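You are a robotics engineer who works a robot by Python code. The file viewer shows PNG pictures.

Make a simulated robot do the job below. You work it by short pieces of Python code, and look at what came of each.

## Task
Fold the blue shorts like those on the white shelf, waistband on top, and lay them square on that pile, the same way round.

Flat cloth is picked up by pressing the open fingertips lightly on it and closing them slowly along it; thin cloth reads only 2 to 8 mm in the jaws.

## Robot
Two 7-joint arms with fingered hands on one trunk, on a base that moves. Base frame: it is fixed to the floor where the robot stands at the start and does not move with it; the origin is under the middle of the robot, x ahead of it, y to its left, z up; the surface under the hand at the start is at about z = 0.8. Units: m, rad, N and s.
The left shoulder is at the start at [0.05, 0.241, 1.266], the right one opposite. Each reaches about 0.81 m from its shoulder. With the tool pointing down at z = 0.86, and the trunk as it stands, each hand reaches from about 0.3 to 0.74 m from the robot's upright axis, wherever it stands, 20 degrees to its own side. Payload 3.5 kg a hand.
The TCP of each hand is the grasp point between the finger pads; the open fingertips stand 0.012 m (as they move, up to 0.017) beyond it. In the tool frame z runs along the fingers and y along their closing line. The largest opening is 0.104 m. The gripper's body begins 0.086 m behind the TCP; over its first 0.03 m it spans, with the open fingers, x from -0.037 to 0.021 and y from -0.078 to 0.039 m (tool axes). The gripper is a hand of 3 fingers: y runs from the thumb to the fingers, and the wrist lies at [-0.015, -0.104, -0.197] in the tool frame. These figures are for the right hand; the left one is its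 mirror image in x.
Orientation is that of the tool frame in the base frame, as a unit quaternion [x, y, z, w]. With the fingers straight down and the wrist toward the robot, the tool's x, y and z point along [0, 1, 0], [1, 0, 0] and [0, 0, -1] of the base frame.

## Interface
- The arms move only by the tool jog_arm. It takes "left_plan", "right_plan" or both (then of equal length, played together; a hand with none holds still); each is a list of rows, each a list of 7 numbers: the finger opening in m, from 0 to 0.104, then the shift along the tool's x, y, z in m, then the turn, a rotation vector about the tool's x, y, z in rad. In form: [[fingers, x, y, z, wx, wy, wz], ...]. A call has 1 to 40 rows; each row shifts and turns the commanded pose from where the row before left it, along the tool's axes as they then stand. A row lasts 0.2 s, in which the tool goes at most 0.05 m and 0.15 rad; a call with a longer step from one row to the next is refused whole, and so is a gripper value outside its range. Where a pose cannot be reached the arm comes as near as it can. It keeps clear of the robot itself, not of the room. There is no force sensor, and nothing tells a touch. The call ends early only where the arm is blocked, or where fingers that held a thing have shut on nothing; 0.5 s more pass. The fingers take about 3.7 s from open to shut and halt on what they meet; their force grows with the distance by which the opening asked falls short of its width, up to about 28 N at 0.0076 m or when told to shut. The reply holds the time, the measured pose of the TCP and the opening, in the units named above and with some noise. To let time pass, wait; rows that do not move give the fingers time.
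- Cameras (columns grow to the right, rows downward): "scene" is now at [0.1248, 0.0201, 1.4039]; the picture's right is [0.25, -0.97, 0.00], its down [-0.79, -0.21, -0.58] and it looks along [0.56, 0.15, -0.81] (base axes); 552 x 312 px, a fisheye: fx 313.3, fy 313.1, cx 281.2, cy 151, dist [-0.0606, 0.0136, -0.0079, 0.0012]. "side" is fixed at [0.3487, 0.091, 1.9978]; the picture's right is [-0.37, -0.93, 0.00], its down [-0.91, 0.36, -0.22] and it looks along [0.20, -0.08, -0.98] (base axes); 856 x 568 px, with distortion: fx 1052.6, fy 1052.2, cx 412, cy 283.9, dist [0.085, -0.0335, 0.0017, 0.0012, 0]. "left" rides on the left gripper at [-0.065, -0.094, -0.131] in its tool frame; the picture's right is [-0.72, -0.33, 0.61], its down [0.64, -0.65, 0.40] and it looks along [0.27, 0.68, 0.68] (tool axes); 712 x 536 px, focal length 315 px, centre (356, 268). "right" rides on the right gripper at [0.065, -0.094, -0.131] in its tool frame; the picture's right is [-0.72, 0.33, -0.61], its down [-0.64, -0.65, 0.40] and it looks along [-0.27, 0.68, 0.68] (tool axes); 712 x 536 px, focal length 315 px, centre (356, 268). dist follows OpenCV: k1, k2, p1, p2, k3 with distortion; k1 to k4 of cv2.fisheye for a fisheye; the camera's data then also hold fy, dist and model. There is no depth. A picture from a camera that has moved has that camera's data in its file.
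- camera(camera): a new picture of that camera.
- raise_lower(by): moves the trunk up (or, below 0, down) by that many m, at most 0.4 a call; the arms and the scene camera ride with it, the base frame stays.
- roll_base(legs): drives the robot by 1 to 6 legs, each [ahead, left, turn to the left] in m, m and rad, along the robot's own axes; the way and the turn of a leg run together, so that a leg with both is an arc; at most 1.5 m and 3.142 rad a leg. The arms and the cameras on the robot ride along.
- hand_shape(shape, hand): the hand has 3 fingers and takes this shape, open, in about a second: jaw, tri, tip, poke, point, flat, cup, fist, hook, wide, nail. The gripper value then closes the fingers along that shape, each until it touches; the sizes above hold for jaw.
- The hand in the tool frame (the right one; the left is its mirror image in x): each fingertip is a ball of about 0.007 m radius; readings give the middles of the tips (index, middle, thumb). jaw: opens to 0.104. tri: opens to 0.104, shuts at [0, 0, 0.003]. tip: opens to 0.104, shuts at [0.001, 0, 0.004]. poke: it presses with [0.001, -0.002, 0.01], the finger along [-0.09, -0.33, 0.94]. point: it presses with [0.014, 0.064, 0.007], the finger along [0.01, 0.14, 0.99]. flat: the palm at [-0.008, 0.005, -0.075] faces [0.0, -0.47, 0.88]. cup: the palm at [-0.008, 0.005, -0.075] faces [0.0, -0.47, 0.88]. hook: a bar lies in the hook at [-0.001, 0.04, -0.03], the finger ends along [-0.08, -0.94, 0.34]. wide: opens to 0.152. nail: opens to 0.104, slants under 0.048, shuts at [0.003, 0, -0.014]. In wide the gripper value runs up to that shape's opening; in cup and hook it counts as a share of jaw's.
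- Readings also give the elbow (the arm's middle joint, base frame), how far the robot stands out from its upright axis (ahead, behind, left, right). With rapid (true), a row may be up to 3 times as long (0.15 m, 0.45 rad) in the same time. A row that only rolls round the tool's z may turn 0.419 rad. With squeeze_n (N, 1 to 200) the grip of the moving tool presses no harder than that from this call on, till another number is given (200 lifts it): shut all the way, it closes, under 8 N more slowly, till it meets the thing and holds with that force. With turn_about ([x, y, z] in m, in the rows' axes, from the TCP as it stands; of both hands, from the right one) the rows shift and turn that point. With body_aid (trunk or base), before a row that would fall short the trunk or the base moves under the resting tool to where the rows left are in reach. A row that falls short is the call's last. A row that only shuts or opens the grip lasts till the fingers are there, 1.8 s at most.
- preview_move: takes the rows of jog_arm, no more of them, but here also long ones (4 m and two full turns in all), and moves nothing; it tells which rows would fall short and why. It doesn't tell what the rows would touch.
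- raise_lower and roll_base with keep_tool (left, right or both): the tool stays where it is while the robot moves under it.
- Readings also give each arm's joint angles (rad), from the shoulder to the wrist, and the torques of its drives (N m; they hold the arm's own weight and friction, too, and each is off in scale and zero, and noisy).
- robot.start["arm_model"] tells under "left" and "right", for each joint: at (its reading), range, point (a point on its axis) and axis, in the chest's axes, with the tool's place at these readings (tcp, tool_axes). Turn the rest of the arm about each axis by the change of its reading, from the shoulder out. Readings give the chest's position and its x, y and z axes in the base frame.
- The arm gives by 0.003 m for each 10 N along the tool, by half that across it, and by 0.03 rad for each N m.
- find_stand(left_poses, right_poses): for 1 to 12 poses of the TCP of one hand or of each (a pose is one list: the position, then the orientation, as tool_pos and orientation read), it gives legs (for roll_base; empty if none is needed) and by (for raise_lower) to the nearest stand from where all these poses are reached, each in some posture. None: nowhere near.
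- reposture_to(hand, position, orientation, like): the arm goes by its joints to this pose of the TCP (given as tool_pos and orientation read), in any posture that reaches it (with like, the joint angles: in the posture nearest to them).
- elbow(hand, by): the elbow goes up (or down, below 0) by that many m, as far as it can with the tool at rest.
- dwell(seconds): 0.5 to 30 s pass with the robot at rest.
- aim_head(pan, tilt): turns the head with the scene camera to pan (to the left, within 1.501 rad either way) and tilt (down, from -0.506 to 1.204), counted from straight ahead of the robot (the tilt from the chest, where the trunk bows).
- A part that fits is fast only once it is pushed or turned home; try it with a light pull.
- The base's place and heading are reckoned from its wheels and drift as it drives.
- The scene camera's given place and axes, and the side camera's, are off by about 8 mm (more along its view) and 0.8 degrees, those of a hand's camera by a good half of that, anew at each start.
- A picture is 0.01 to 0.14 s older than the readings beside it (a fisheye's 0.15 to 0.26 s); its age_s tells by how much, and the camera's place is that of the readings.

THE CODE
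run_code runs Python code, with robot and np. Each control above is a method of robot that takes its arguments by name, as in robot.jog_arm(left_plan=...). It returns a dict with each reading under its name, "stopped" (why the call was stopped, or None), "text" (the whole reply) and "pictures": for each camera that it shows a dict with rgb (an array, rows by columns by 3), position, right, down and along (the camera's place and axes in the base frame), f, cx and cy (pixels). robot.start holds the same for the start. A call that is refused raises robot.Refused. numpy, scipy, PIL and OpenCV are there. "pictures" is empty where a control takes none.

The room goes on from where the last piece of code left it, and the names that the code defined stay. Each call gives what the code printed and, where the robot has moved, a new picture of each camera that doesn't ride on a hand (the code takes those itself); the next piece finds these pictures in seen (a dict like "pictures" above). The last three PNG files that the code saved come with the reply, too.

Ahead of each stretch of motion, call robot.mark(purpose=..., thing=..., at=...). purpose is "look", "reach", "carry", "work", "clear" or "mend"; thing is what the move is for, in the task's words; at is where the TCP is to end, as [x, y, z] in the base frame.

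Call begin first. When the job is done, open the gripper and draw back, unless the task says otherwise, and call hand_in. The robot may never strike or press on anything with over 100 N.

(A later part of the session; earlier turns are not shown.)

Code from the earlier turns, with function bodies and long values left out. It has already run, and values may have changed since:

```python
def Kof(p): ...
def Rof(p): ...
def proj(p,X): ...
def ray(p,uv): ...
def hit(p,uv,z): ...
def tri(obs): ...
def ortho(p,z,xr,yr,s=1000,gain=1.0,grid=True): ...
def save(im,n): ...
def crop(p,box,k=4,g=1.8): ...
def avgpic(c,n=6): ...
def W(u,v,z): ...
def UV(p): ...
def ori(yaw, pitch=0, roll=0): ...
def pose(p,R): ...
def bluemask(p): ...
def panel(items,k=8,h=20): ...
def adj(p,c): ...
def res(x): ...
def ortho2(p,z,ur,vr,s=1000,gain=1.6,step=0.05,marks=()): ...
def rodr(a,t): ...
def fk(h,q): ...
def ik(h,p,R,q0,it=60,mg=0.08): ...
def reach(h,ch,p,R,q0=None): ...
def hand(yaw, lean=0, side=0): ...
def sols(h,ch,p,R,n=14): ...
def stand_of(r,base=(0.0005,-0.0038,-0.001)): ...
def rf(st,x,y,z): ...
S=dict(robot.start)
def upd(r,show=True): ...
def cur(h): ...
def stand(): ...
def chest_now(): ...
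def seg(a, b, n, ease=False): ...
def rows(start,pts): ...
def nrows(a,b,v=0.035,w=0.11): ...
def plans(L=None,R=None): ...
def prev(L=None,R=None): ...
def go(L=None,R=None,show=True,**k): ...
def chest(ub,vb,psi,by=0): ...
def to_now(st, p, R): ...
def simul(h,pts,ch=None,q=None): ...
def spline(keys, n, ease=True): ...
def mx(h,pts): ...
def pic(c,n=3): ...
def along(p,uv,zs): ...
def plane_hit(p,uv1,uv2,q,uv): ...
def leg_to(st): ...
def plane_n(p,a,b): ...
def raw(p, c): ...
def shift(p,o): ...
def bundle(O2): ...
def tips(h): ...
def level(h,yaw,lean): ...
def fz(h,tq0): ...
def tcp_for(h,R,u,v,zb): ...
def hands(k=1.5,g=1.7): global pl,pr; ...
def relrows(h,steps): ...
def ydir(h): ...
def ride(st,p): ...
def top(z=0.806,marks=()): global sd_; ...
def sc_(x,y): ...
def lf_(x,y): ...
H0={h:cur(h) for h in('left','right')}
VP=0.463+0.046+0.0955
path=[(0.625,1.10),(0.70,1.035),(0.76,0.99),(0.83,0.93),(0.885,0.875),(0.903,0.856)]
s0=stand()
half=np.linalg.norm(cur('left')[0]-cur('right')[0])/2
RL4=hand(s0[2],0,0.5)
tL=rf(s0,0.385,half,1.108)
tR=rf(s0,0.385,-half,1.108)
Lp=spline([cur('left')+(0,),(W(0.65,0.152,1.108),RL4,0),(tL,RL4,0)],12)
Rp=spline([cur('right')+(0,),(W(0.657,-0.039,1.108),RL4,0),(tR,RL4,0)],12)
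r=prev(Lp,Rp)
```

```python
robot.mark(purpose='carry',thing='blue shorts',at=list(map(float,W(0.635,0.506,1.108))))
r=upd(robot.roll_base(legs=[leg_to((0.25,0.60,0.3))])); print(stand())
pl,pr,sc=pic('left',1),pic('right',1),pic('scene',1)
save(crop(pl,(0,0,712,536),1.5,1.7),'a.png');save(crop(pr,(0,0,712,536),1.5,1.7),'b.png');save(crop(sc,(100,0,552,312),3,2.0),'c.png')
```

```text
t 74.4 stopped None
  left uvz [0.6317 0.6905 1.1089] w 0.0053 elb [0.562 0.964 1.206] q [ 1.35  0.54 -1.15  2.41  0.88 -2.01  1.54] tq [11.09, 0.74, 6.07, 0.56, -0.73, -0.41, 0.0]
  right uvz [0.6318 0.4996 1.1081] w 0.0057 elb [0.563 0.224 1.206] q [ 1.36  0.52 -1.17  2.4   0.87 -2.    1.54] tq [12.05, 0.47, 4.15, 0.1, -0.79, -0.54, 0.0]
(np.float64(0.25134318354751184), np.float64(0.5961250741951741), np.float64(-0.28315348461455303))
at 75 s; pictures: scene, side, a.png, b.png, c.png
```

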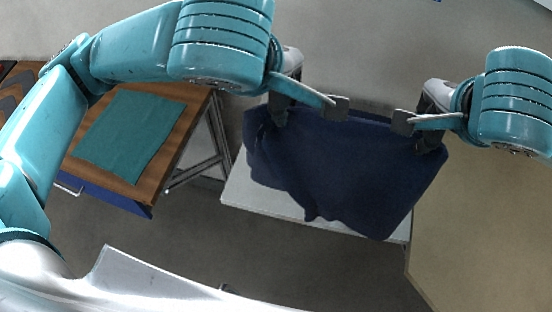

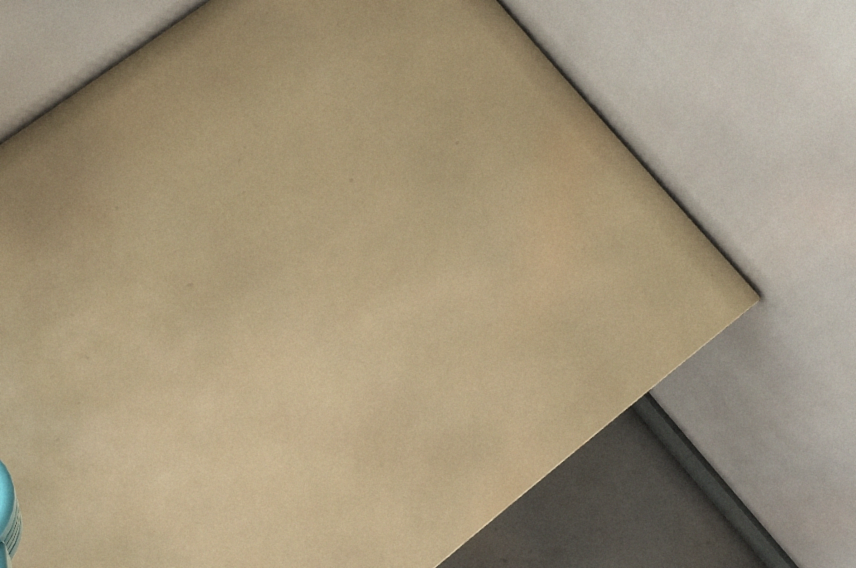

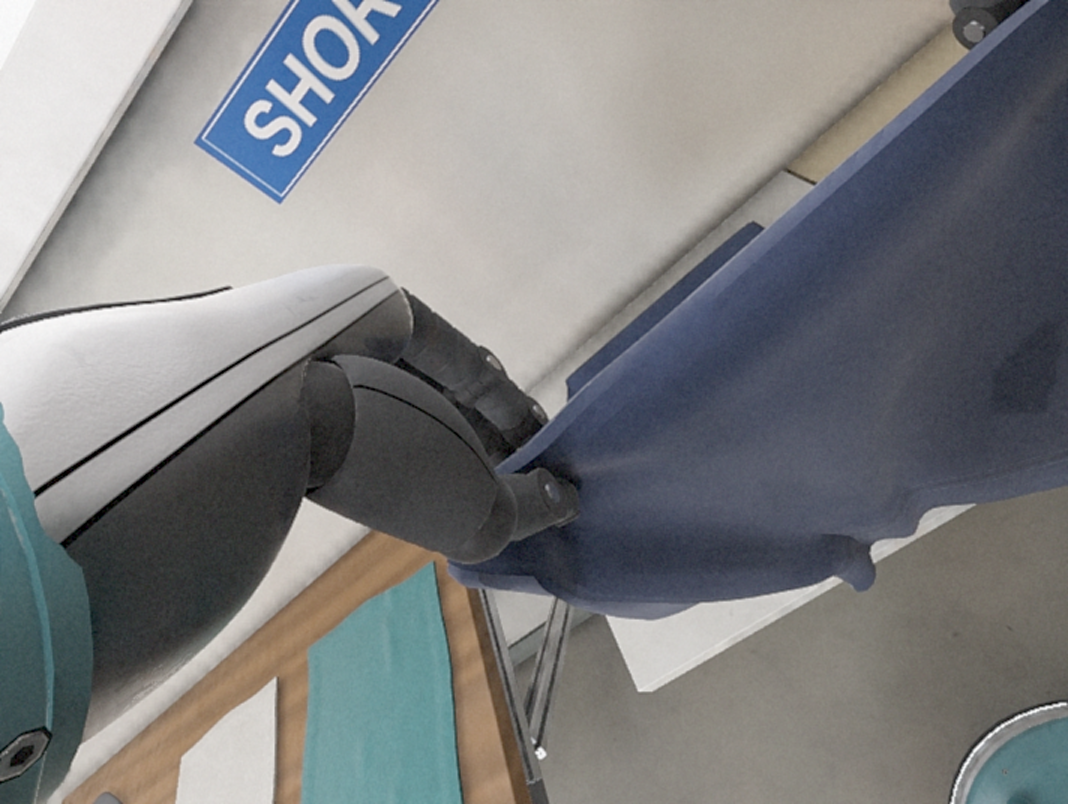

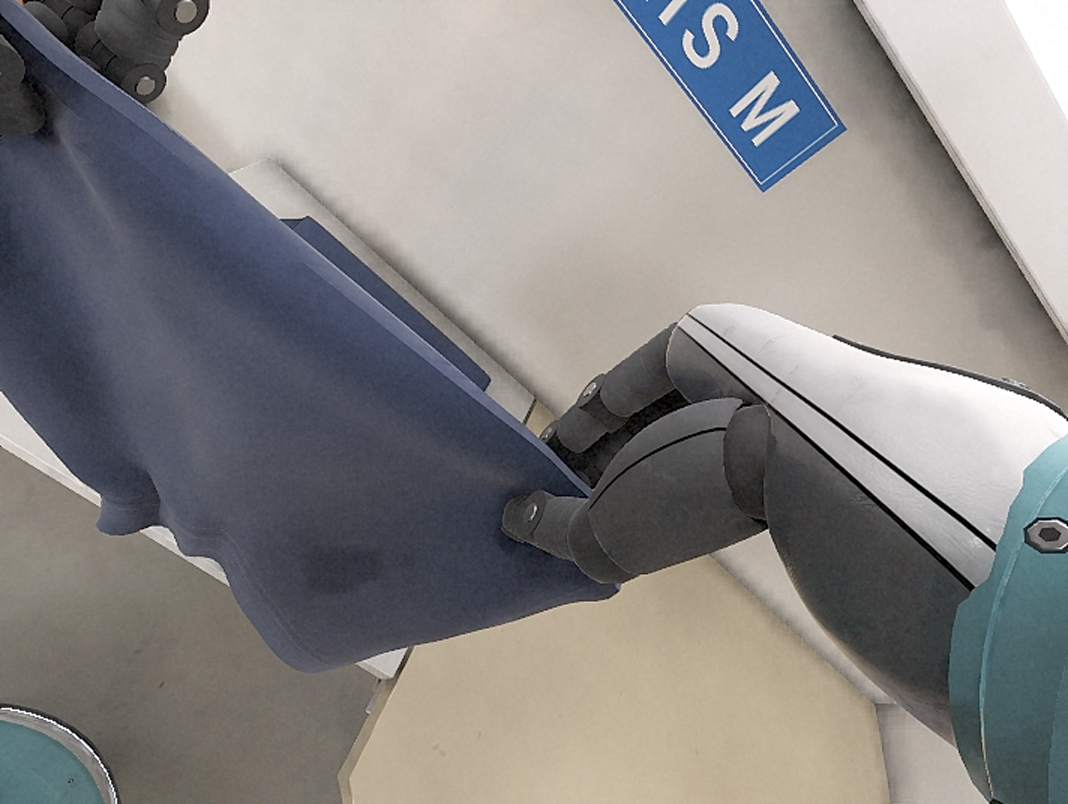

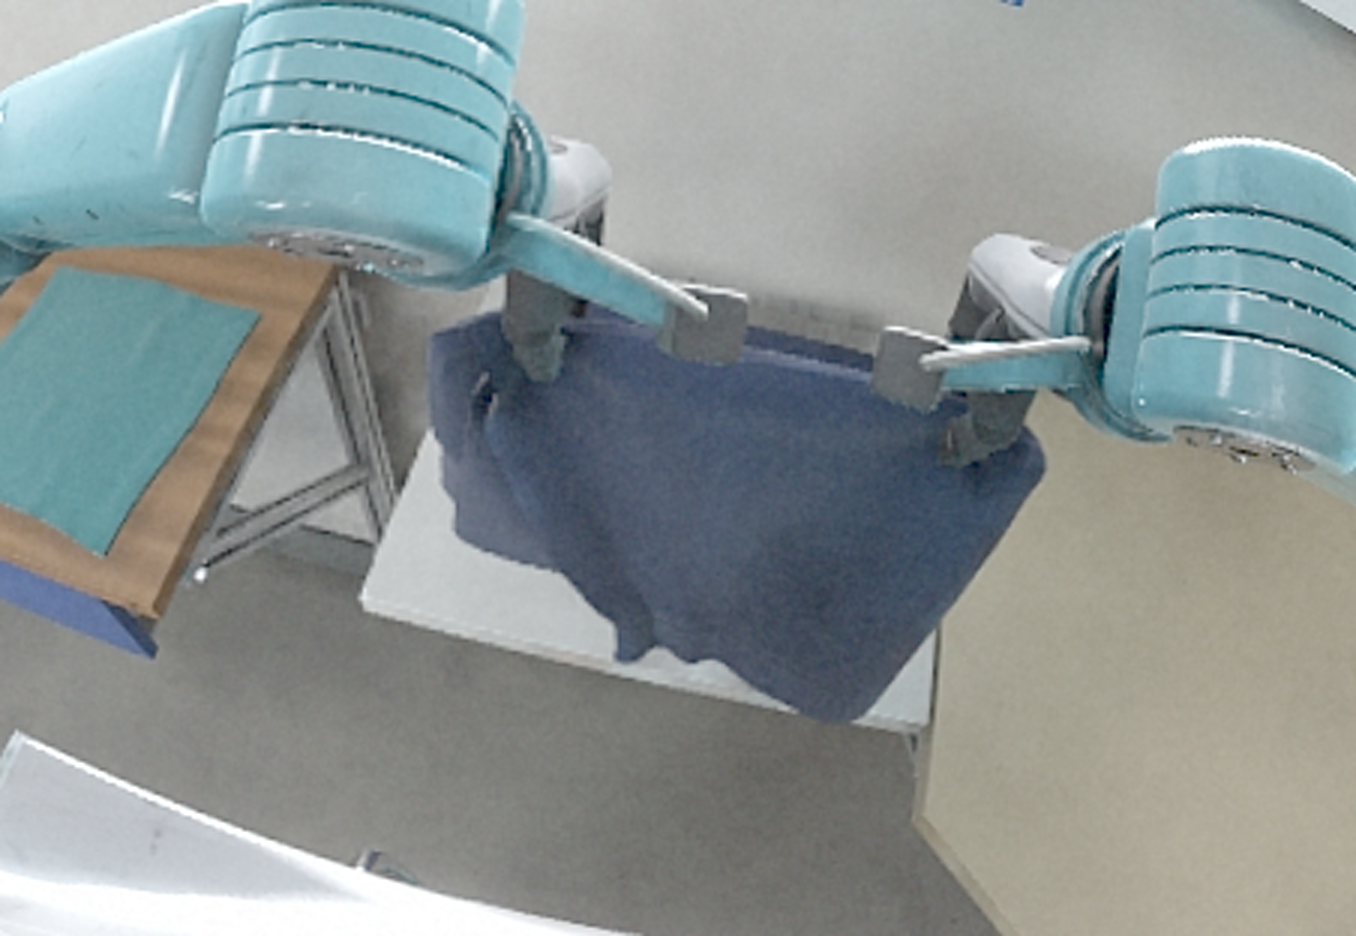

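```python
def k15(x,y): return ((x+0.5)/1.5-0.5,(y+0.5)/1.5-0.5)
def k3(x,y): return (100+(x+0.5)/3-0.5,(y+0.5)/3-0.5)
for nm,o in [('far left',[(pl,k15(566,381)),(pr,k15(307,216))]),('far right',[(pl,k15(752,221)),(pr,k15(490,379))]),
  ('waist left',[(pl,k15(862,590)),(pr,k15(100,532)),(sc,k3(622,661))]),
  ('shelf/table back',[(pl,k15(787,170)),(pr,k15(535,400))])]:
    X,e=tri(o); print(nm,UV(X),e)
for z in (0.83,0.84):
    print(z,UV(hit(pl,[k15(566,381),k15(752,221)],z)),UV(hit(pr,[k15(307,216),k15(490,379)],z)))
print('shelf corners',UV(hit(sc,[k3(361,598),k3(930,724)],0.8)),UV(hit(pl,[k15(640,688)],0.8)),UV(hit(pr,[k15(392,676)],0.8)))
print('waist right',UV(tri([(pr,k15(305,672)),(sc,k3(845,722))])[0]))
```

```text
far left [0.9287 0.7384 0.8417] [array([-0.1, -0.1]), array([-0.1,  0.1])]
far right [0.9198 0.4787 0.8476] [array([-0.1, -0.1]), array([-0.1,  0.1])]
waist left [0.5935 0.6329 0.87  ] [array([ 2.1, -1.5]), array([-0.5, -0.6]), array([-0.9,  0. ])]
shelf/table back [0.9657 0.4074 0.8261] [array([-0.4, -0.4]), array([-0.3,  0.3])]
0.83 [[0.9402 0.7415 0.83  ]
 [0.9369 0.4719 0.83  ]] [[0.9406 0.7433 0.83  ]
 [0.9374 0.4745 0.83  ]]
0.84 [[0.9301 0.7388 0.84  ]
 [0.927  0.4758 0.84  ]] [[0.9307 0.7391 0.84  ]
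 [0.9276 0.4769 0.84  ]]
shelf corners [[0.6232 0.8312 0.8   ]
 [0.6206 0.3982 0.8   ]] [[0.6246 0.832  0.8   ]] [[0.6219 0.4022 0.8   ]]
waist right [0.5851 0.4819 0.8641]
at 75 s; pictures: none, as the robot has not moved
```

```python
VC=0.606; RF=hand(0,0,0.5)
path=[(0.645,1.052),(0.675,1.025),(0.73,1.004),(0.79,0.968),(0.845,0.922),(0.882,0.885)]
def both(path,n,g=0,ease=True,R=None):
    R=R or RF
    L=spline([cur('left')+(g,)]+[(W(u,VC+half,z),R,g) for u,z in path],n,ease)
    Rr=spline([cur('right')+(g,)]+[(W(u,VC-half,z),R,g) for u,z in path],n,ease)
    return L,Rr
Lp,Rp=both(path,20); print(mx('left',Lp))
r=prev(Lp,Rp)
if 'every row' in r['text']:
    robot.mark(purpose='carry',thing='blue shorts',at=list(map(float,W(0.90,VC-half,0.866))))
    go(Lp,Rp)
    pl,pr,sc=pic('left',1),pic('right',1),pic('scene',4)
    save(crop(pl,(0,0,712,536),1.5,1.7),'a.png');save(crop(pr,(0,0,712,536),1.5,1.7),'b.png');save(ortho2(sc,0.85,(0.55,1.0),(0.35,0.85),2000,gain=2.2),'c.png')
```

```text
(np.float64(0.022), np.float64(0.001))
every row is in reach
left fingertips at the last pose, as now bent (base frame): [[0.644, 0.93, 0.881], [0.638, 0.945, 0.882], [0.626, 0.93, 0.883]]
right fingertips at the last pose, as now bent (base frame): [[0.7, 0.757, 0.881], [0.703, 0.742, 0.881], [0.683, 0.748, 0.883]]
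t 80.3 stopped None
  left uvz [0.8815 0.7014 0.8851] w 0.0048 elb [0.57  0.893 1.155] q [ 1.23  0.29 -1.5   1.07  0.66 -0.93  1.06] tq [14.75, 1.92, 6.21, 1.07, -0.89, -0.05, -0.01]
  right uvz [0.8817 0.5111 0.8849] w 0.0057 elb [0.574 0.318 1.157] q [ 1.24  0.21 -1.52  1.01  0.66 -0.94  1.08] tq [16.89, -0.37, 3.79, 0.36, -0.91, -0.06, 0.0]
  err left [-0.5 -0.2  0.1] mm 0.23 deg
  err right [-0.3  0.8 -0.1] mm 0.19 deg
at 80 s; pictures: scene, side, a.png, b.png, c.png
```

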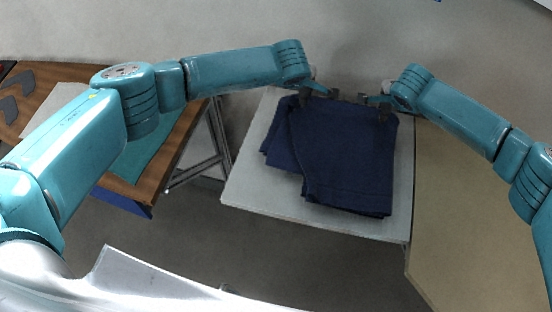

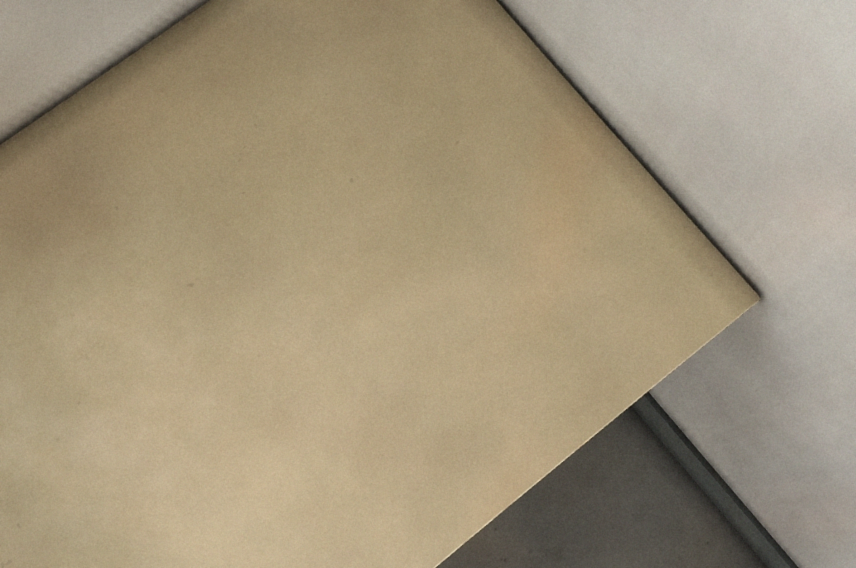

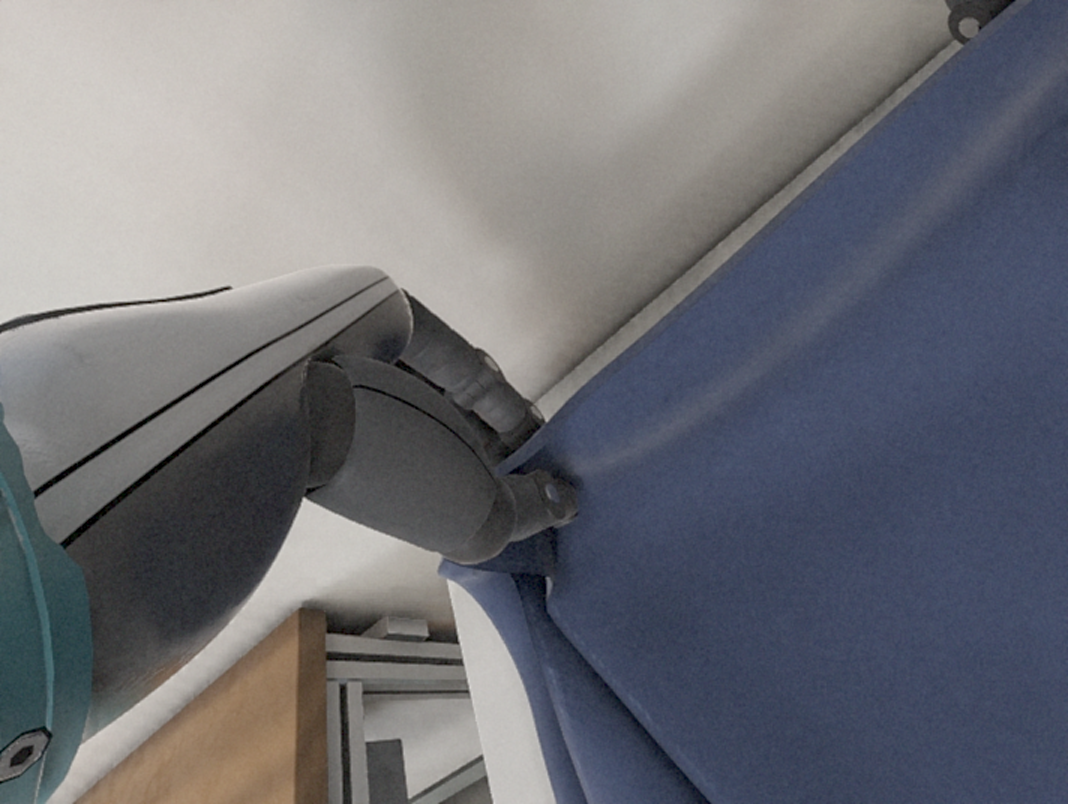

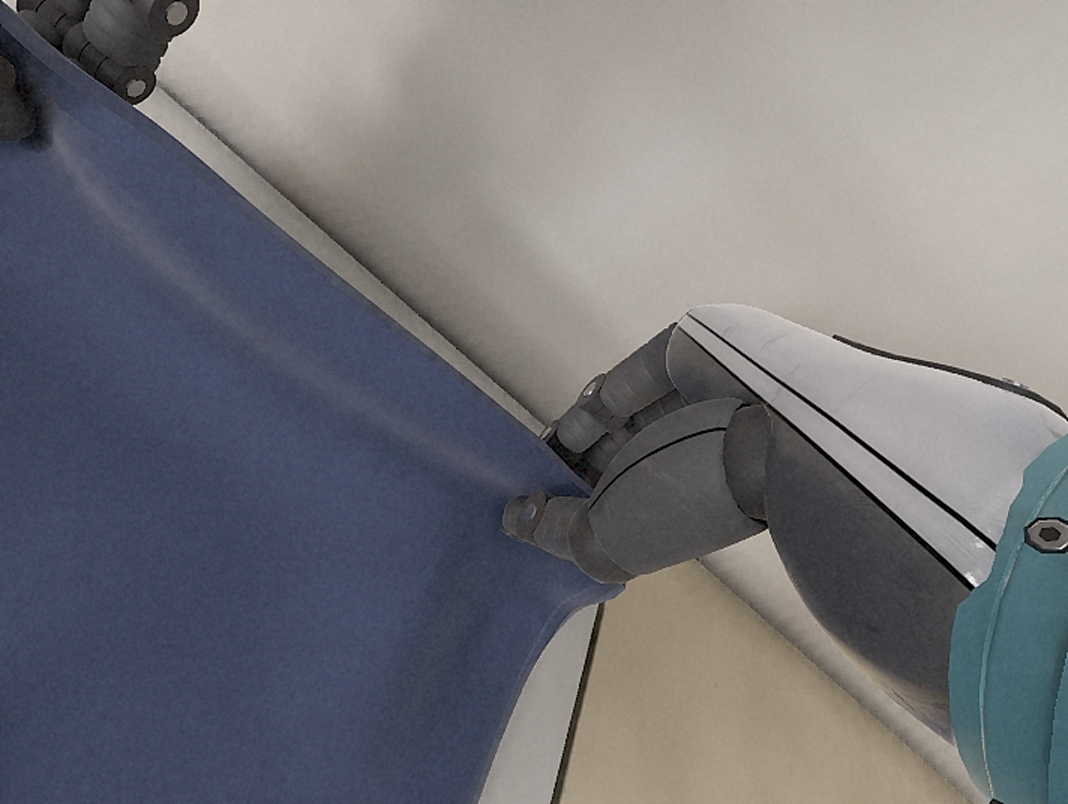

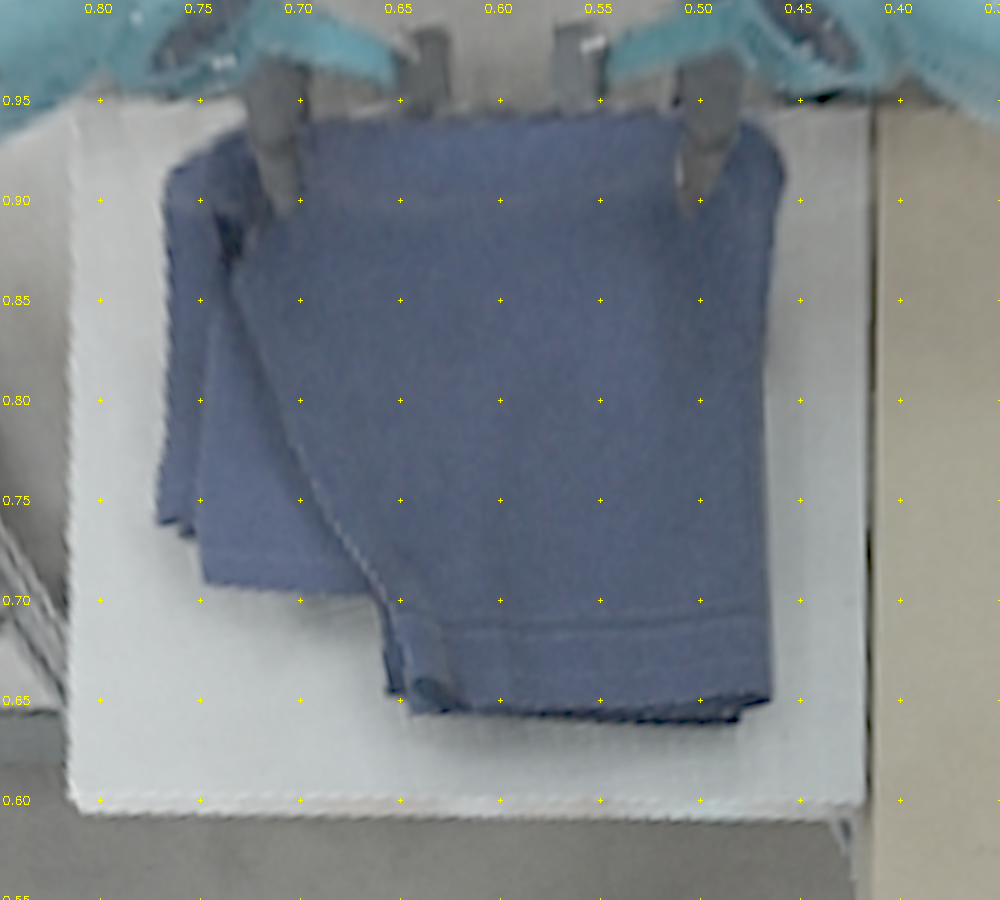

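```python
Lp,Rp=both([(0.897,0.877),(0.906,0.868)],4)
r=prev(Lp,Rp)
if 'every row' in r['text']:
    go(Lp,Rp)
    pl,pr,sc=pic('left',1),pic('right',1),pic('scene',6)
    save(crop(pl,(0,0,712,536),1.5,1.7),'a.png');save(crop(sc,(230,70,430,240),6,2.2),'b.png');save(ortho2(sc,0.85,(0.55,1.0),(0.35,0.85),2000,gain=2.2),'c.png')
```

```text
every row is in reach
left fingertips at the last pose, as now bent (base frame): [[0.668, 0.938, 0.864], [0.661, 0.952, 0.865], [0.649, 0.937, 0.866]]
right fingertips at the last pose, as now bent (base frame): [[0.723, 0.763, 0.865], [0.727, 0.749, 0.864], [0.706, 0.755, 0.866]]
t 81.5 stopped None
  left uvz [0.9053 0.7014 0.8681] w 0.0048 elb [0.574 0.857 1.151] q [ 1.22  0.17 -1.48  0.8   0.72 -0.82  0.94] tq [15.47, 1.64, 5.02, 0.45, -0.92, 0.02, 0.0]
  right uvz [0.9062 0.5108 0.8689] w 0.0057 elb [0.575 0.352 1.153] q [ 1.23  0.09 -1.5   0.73  0.72 -0.81  0.95] tq [17.2, 0.89, 2.66, 0.29, -0.82, 0.03, -0.09]
  err left [-0.7 -0.2  0.1] mm 0.27 deg
  err right [0.2 0.5 0.9] mm 0.51 deg
at 82 s; pictures: scene, side, a.png, b.png, c.png
```

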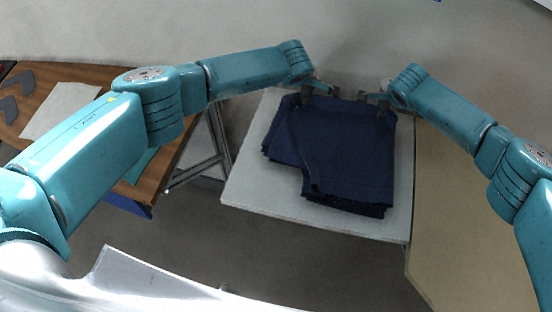

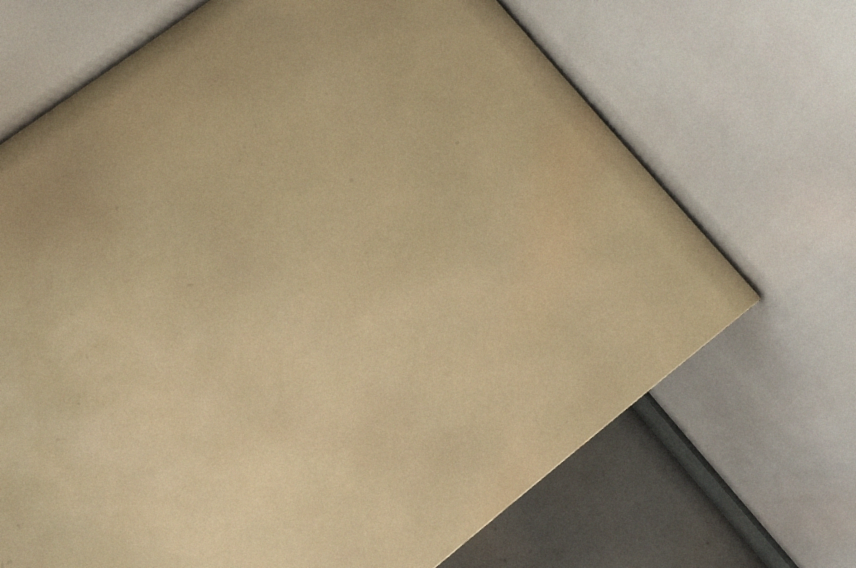

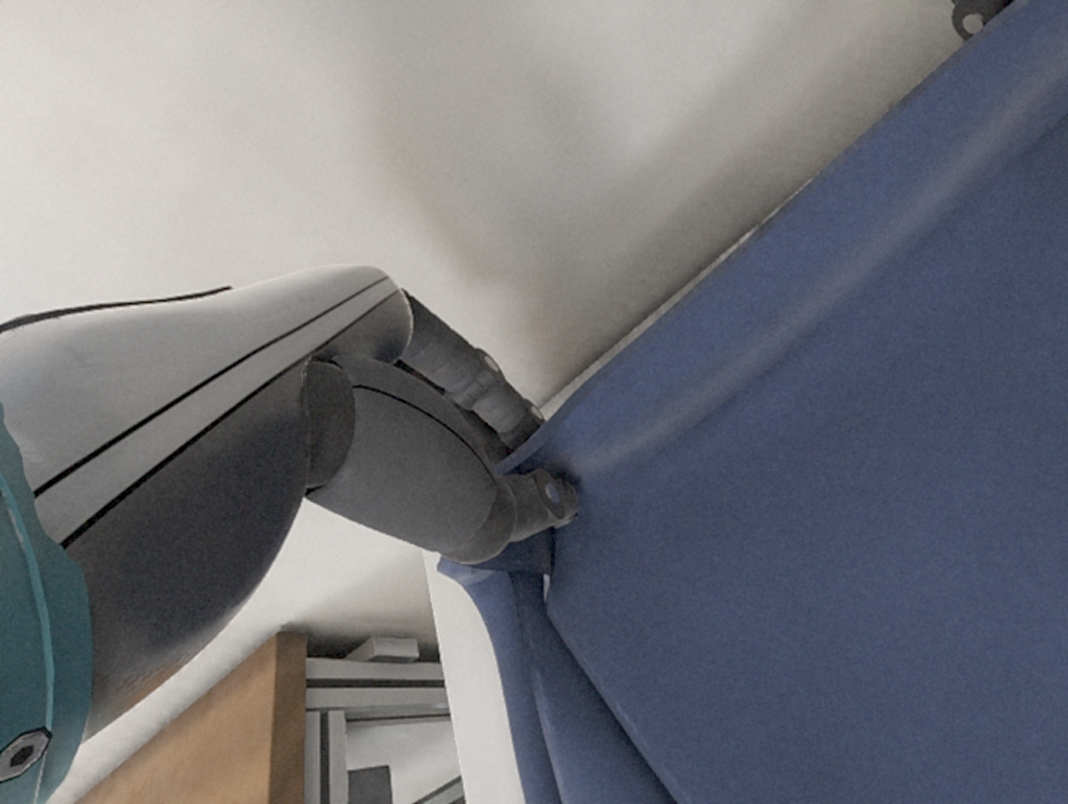

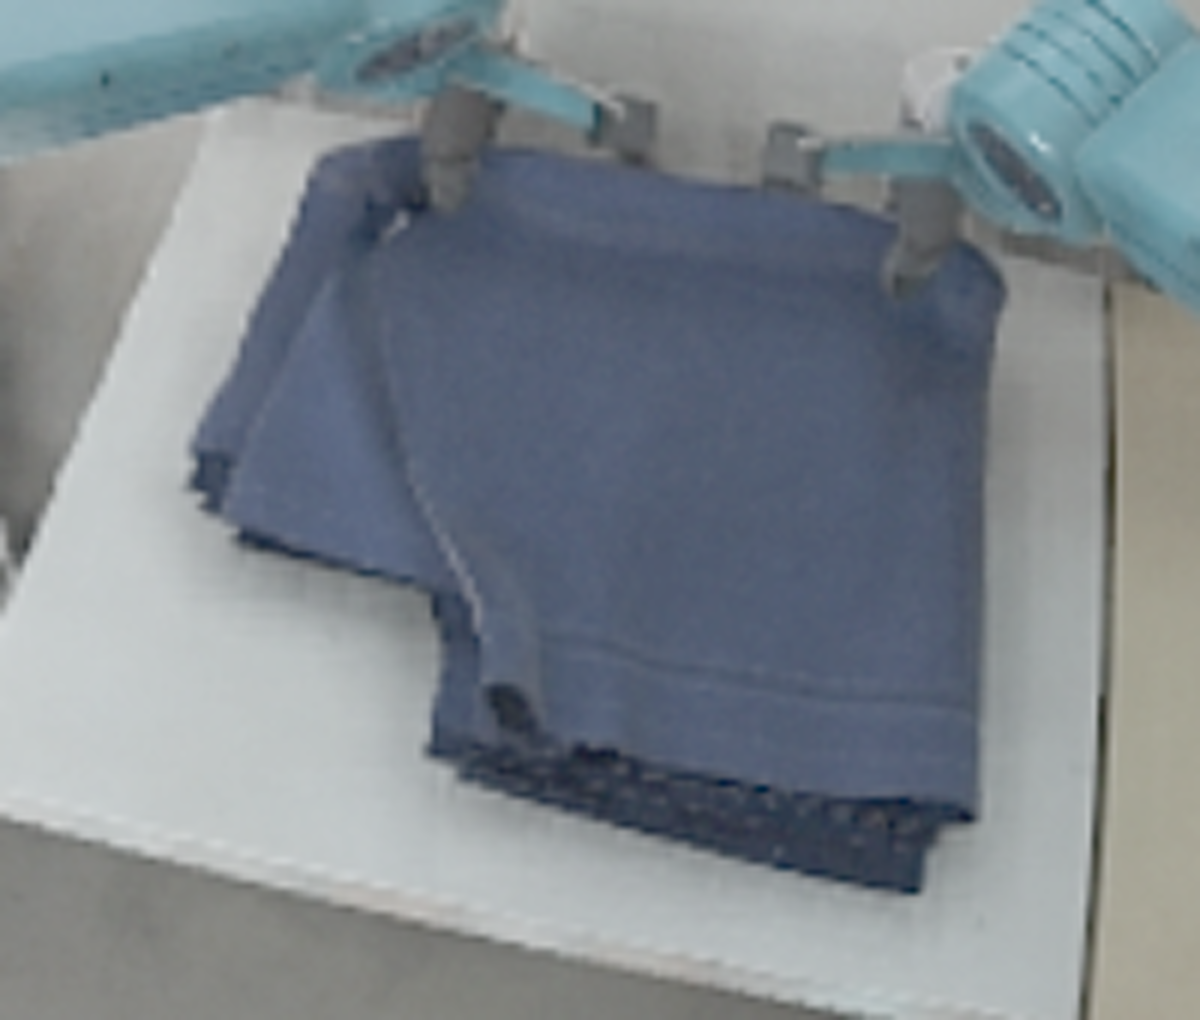

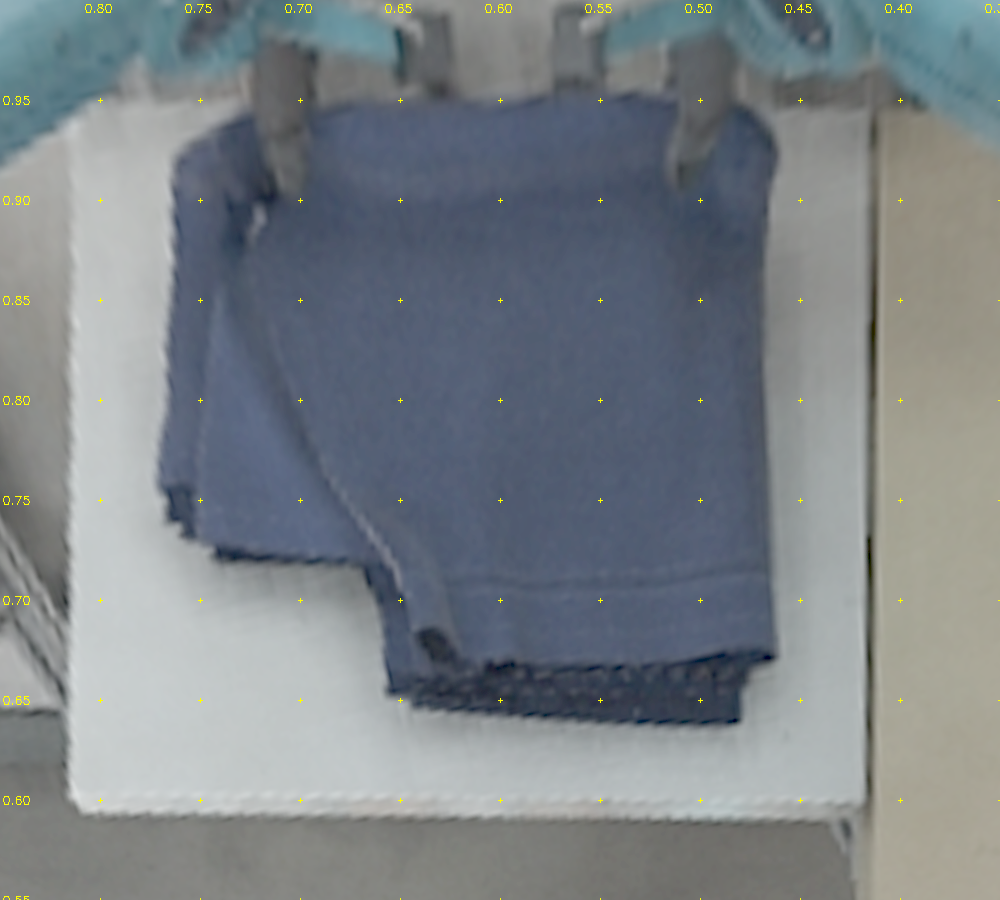

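```python
gs=np.linspace(0.012,0.05,8)
st_=[(g,W(0.0014,0,0.0006)) for g in gs]+[(0.05,W(0,0,0.008)),(0.05,W(-0.002,0,0.016)),(0.05,W(-0.008,0,0.022)),(0.05,W(-0.015,0,0.018))]
robot.mark(purpose='clear',thing='blue shorts',at=list(map(float,W(0.892,0.511,0.937))))
r=upd(robot.jog_arm(left_plan=relrows('left',st_),right_plan=relrows('right',st_)))
pl,pr,sc=pic('left',2),pic('right',2),pic('scene',6)
save(np.hstack([crop(pl,(0,0,712,536),1.1,1.7),crop(pr,(0,0,712,536),1.1,1.7)]),'a.png');save(crop(sc,(230,70,430,240),6,2.2),'b.png');save(ortho2(sc,0.85,(0.55,1.0),(0.35,0.85),2000,gain=2.2),'c.png')
```

```text
t 84.6 stopped None
  left uvz [0.8923 0.7018 0.9366] w 0.0469 elb [0.578 0.899 1.181] q [ 1.32  0.31 -1.48  1.12  0.74 -1.02  1.02] tq [15.91, -0.82, 6.45, 1.47, -0.42, 0.39, -0.09]
  right uvz [0.8928 0.5098 0.9374] w 0.048 elb [0.582 0.309 1.183] q [ 1.33  0.24 -1.5   1.07  0.74 -1.02  1.04] tq [17.31, -1.81, 4.34, 0.93, -0.33, 0.32, 0.0]
at 85 s; pictures: scene, side, a.png, b.png, c.png
```

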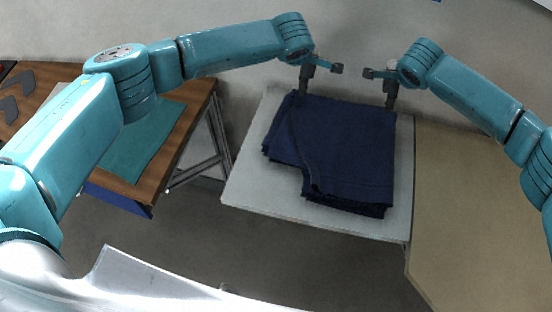

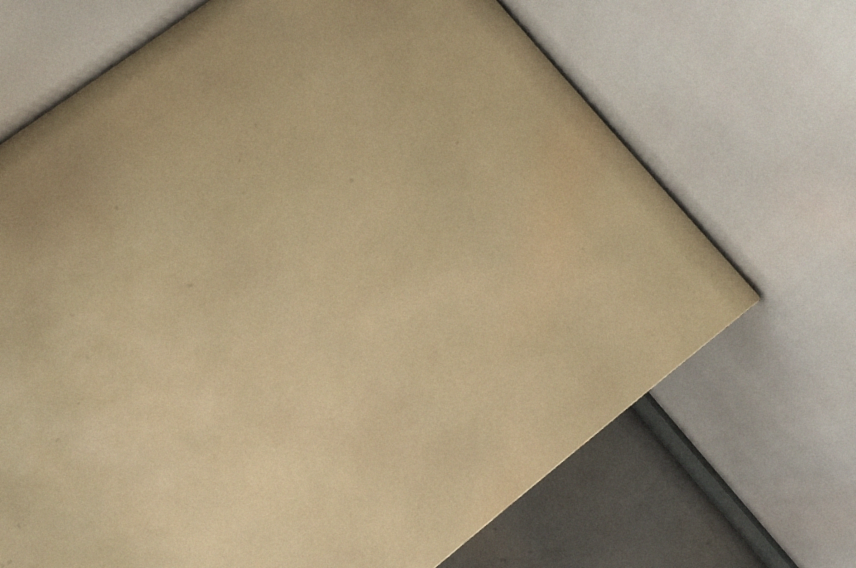

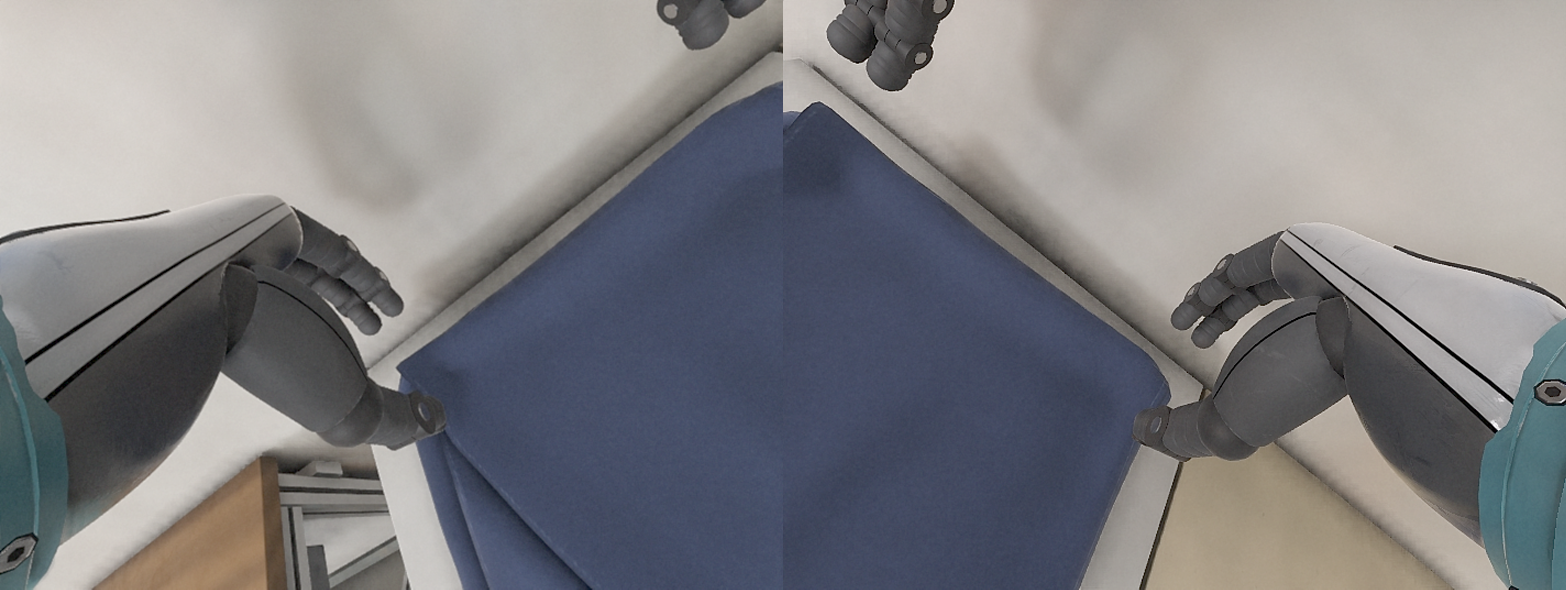

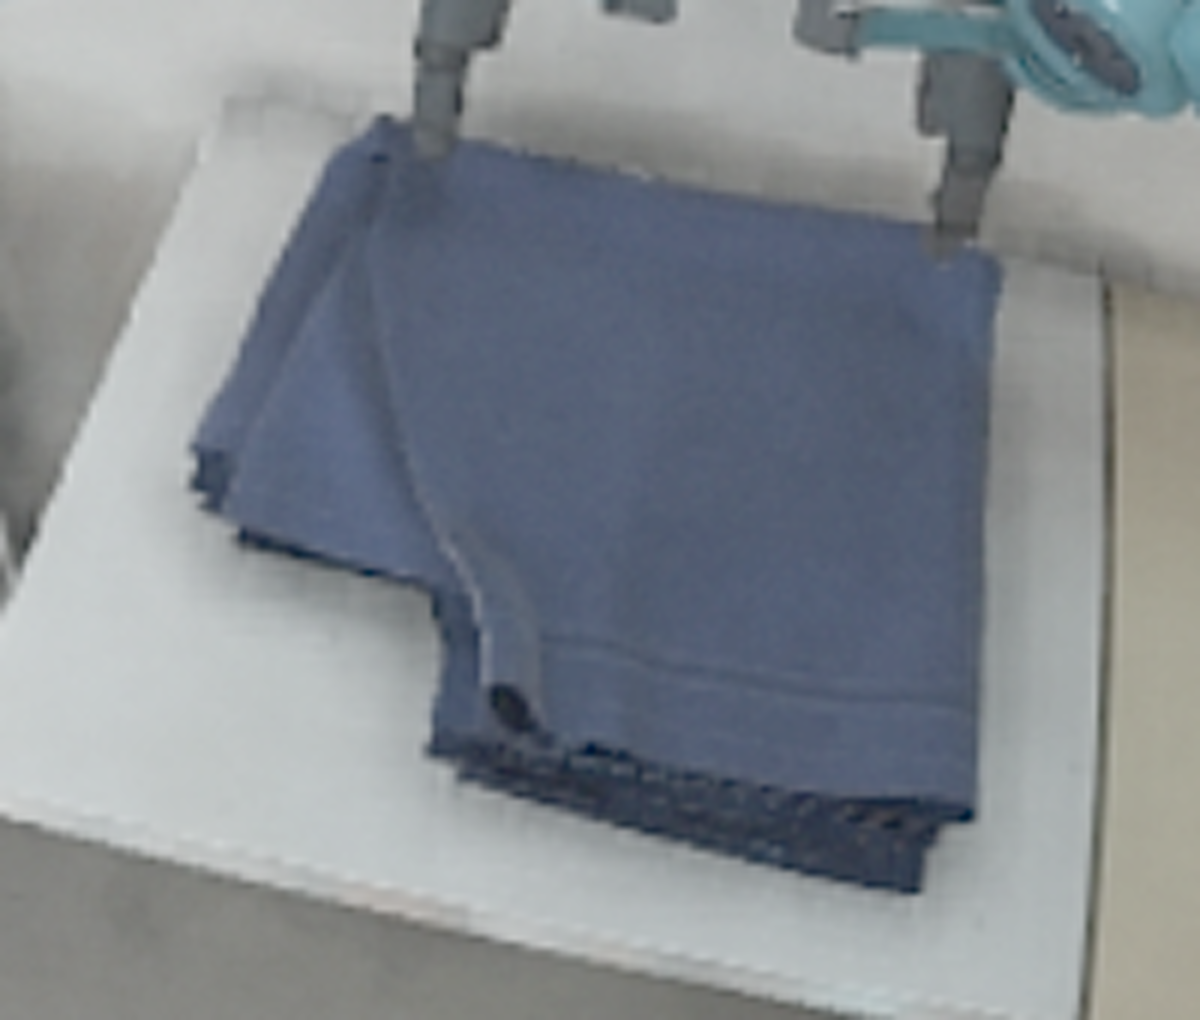

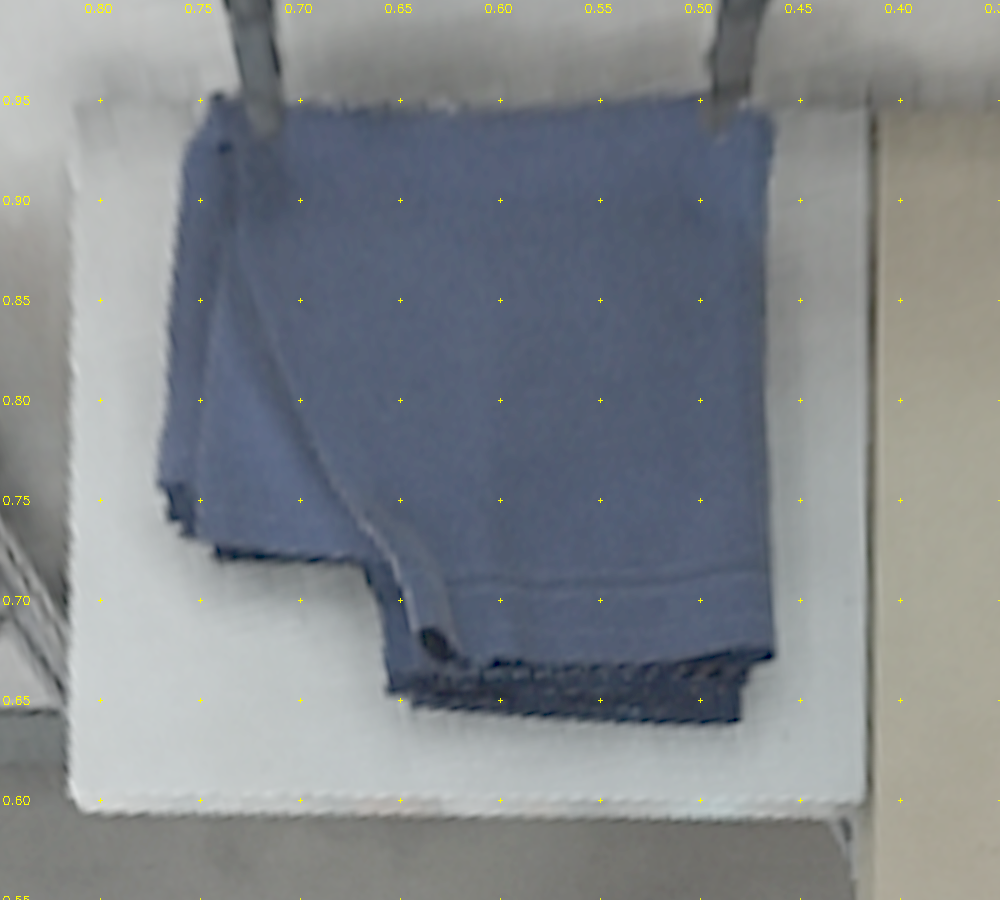

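```python
Lp=seg(cur('left')+(None,),(W(0.67,0.68,0.94),RF,0.05),8,True); Rp=seg(cur('right')+(None,),(W(0.64,0.45,0.96),RF,0.075),8,True)
r=prev(Lp,Rp)
if 'every row' in r['text']:
    robot.mark(purpose='clear',thing='blue shorts',at=list(map(float,Lp[-1][0])))
    go(Lp,Rp)
    hands(1.5,1.9); sc=pic('scene',6); save(crop(sc,(230,70,430,240),6,2.2),'c.png')
```

```text
every row is in reach
left fingertips at the last pose, as now bent (base frame): [[0.47, 0.852, 0.936], [0.465, 0.869, 0.936], [0.407, 0.839, 0.937]]
right fingertips at the last pose, as now bent (base frame): [[0.506, 0.635, 0.956], [0.511, 0.619, 0.956], [0.446, 0.61, 0.956]]
t 86.8 stopped None
  left uvz [0.6701 0.6807 0.9406] w 0.0469 elb [0.537 0.974 1.152] q [ 1.18  0.58 -1.57  2.14  0.44 -1.56  1.57] tq [10.62, 0.68, 5.77, 2.76, -0.74, 0.17, -0.08]
  right uvz [0.6399 0.4494 0.96  ] w 0.0766 elb [0.505 0.157 1.174] q [ 1.2   0.8  -1.59  2.36  0.45 -1.55  1.58] tq [11.18, -0.06, 4.32, 1.7, -0.52, 0.02, -0.03]
  err left [0.1 0.7 0.6] mm 0.18 deg
  err right [-0.1 -0.6  0. ] mm 0.24 deg
at 87 s; pictures: scene, side, a.png, b.png, c.png
```

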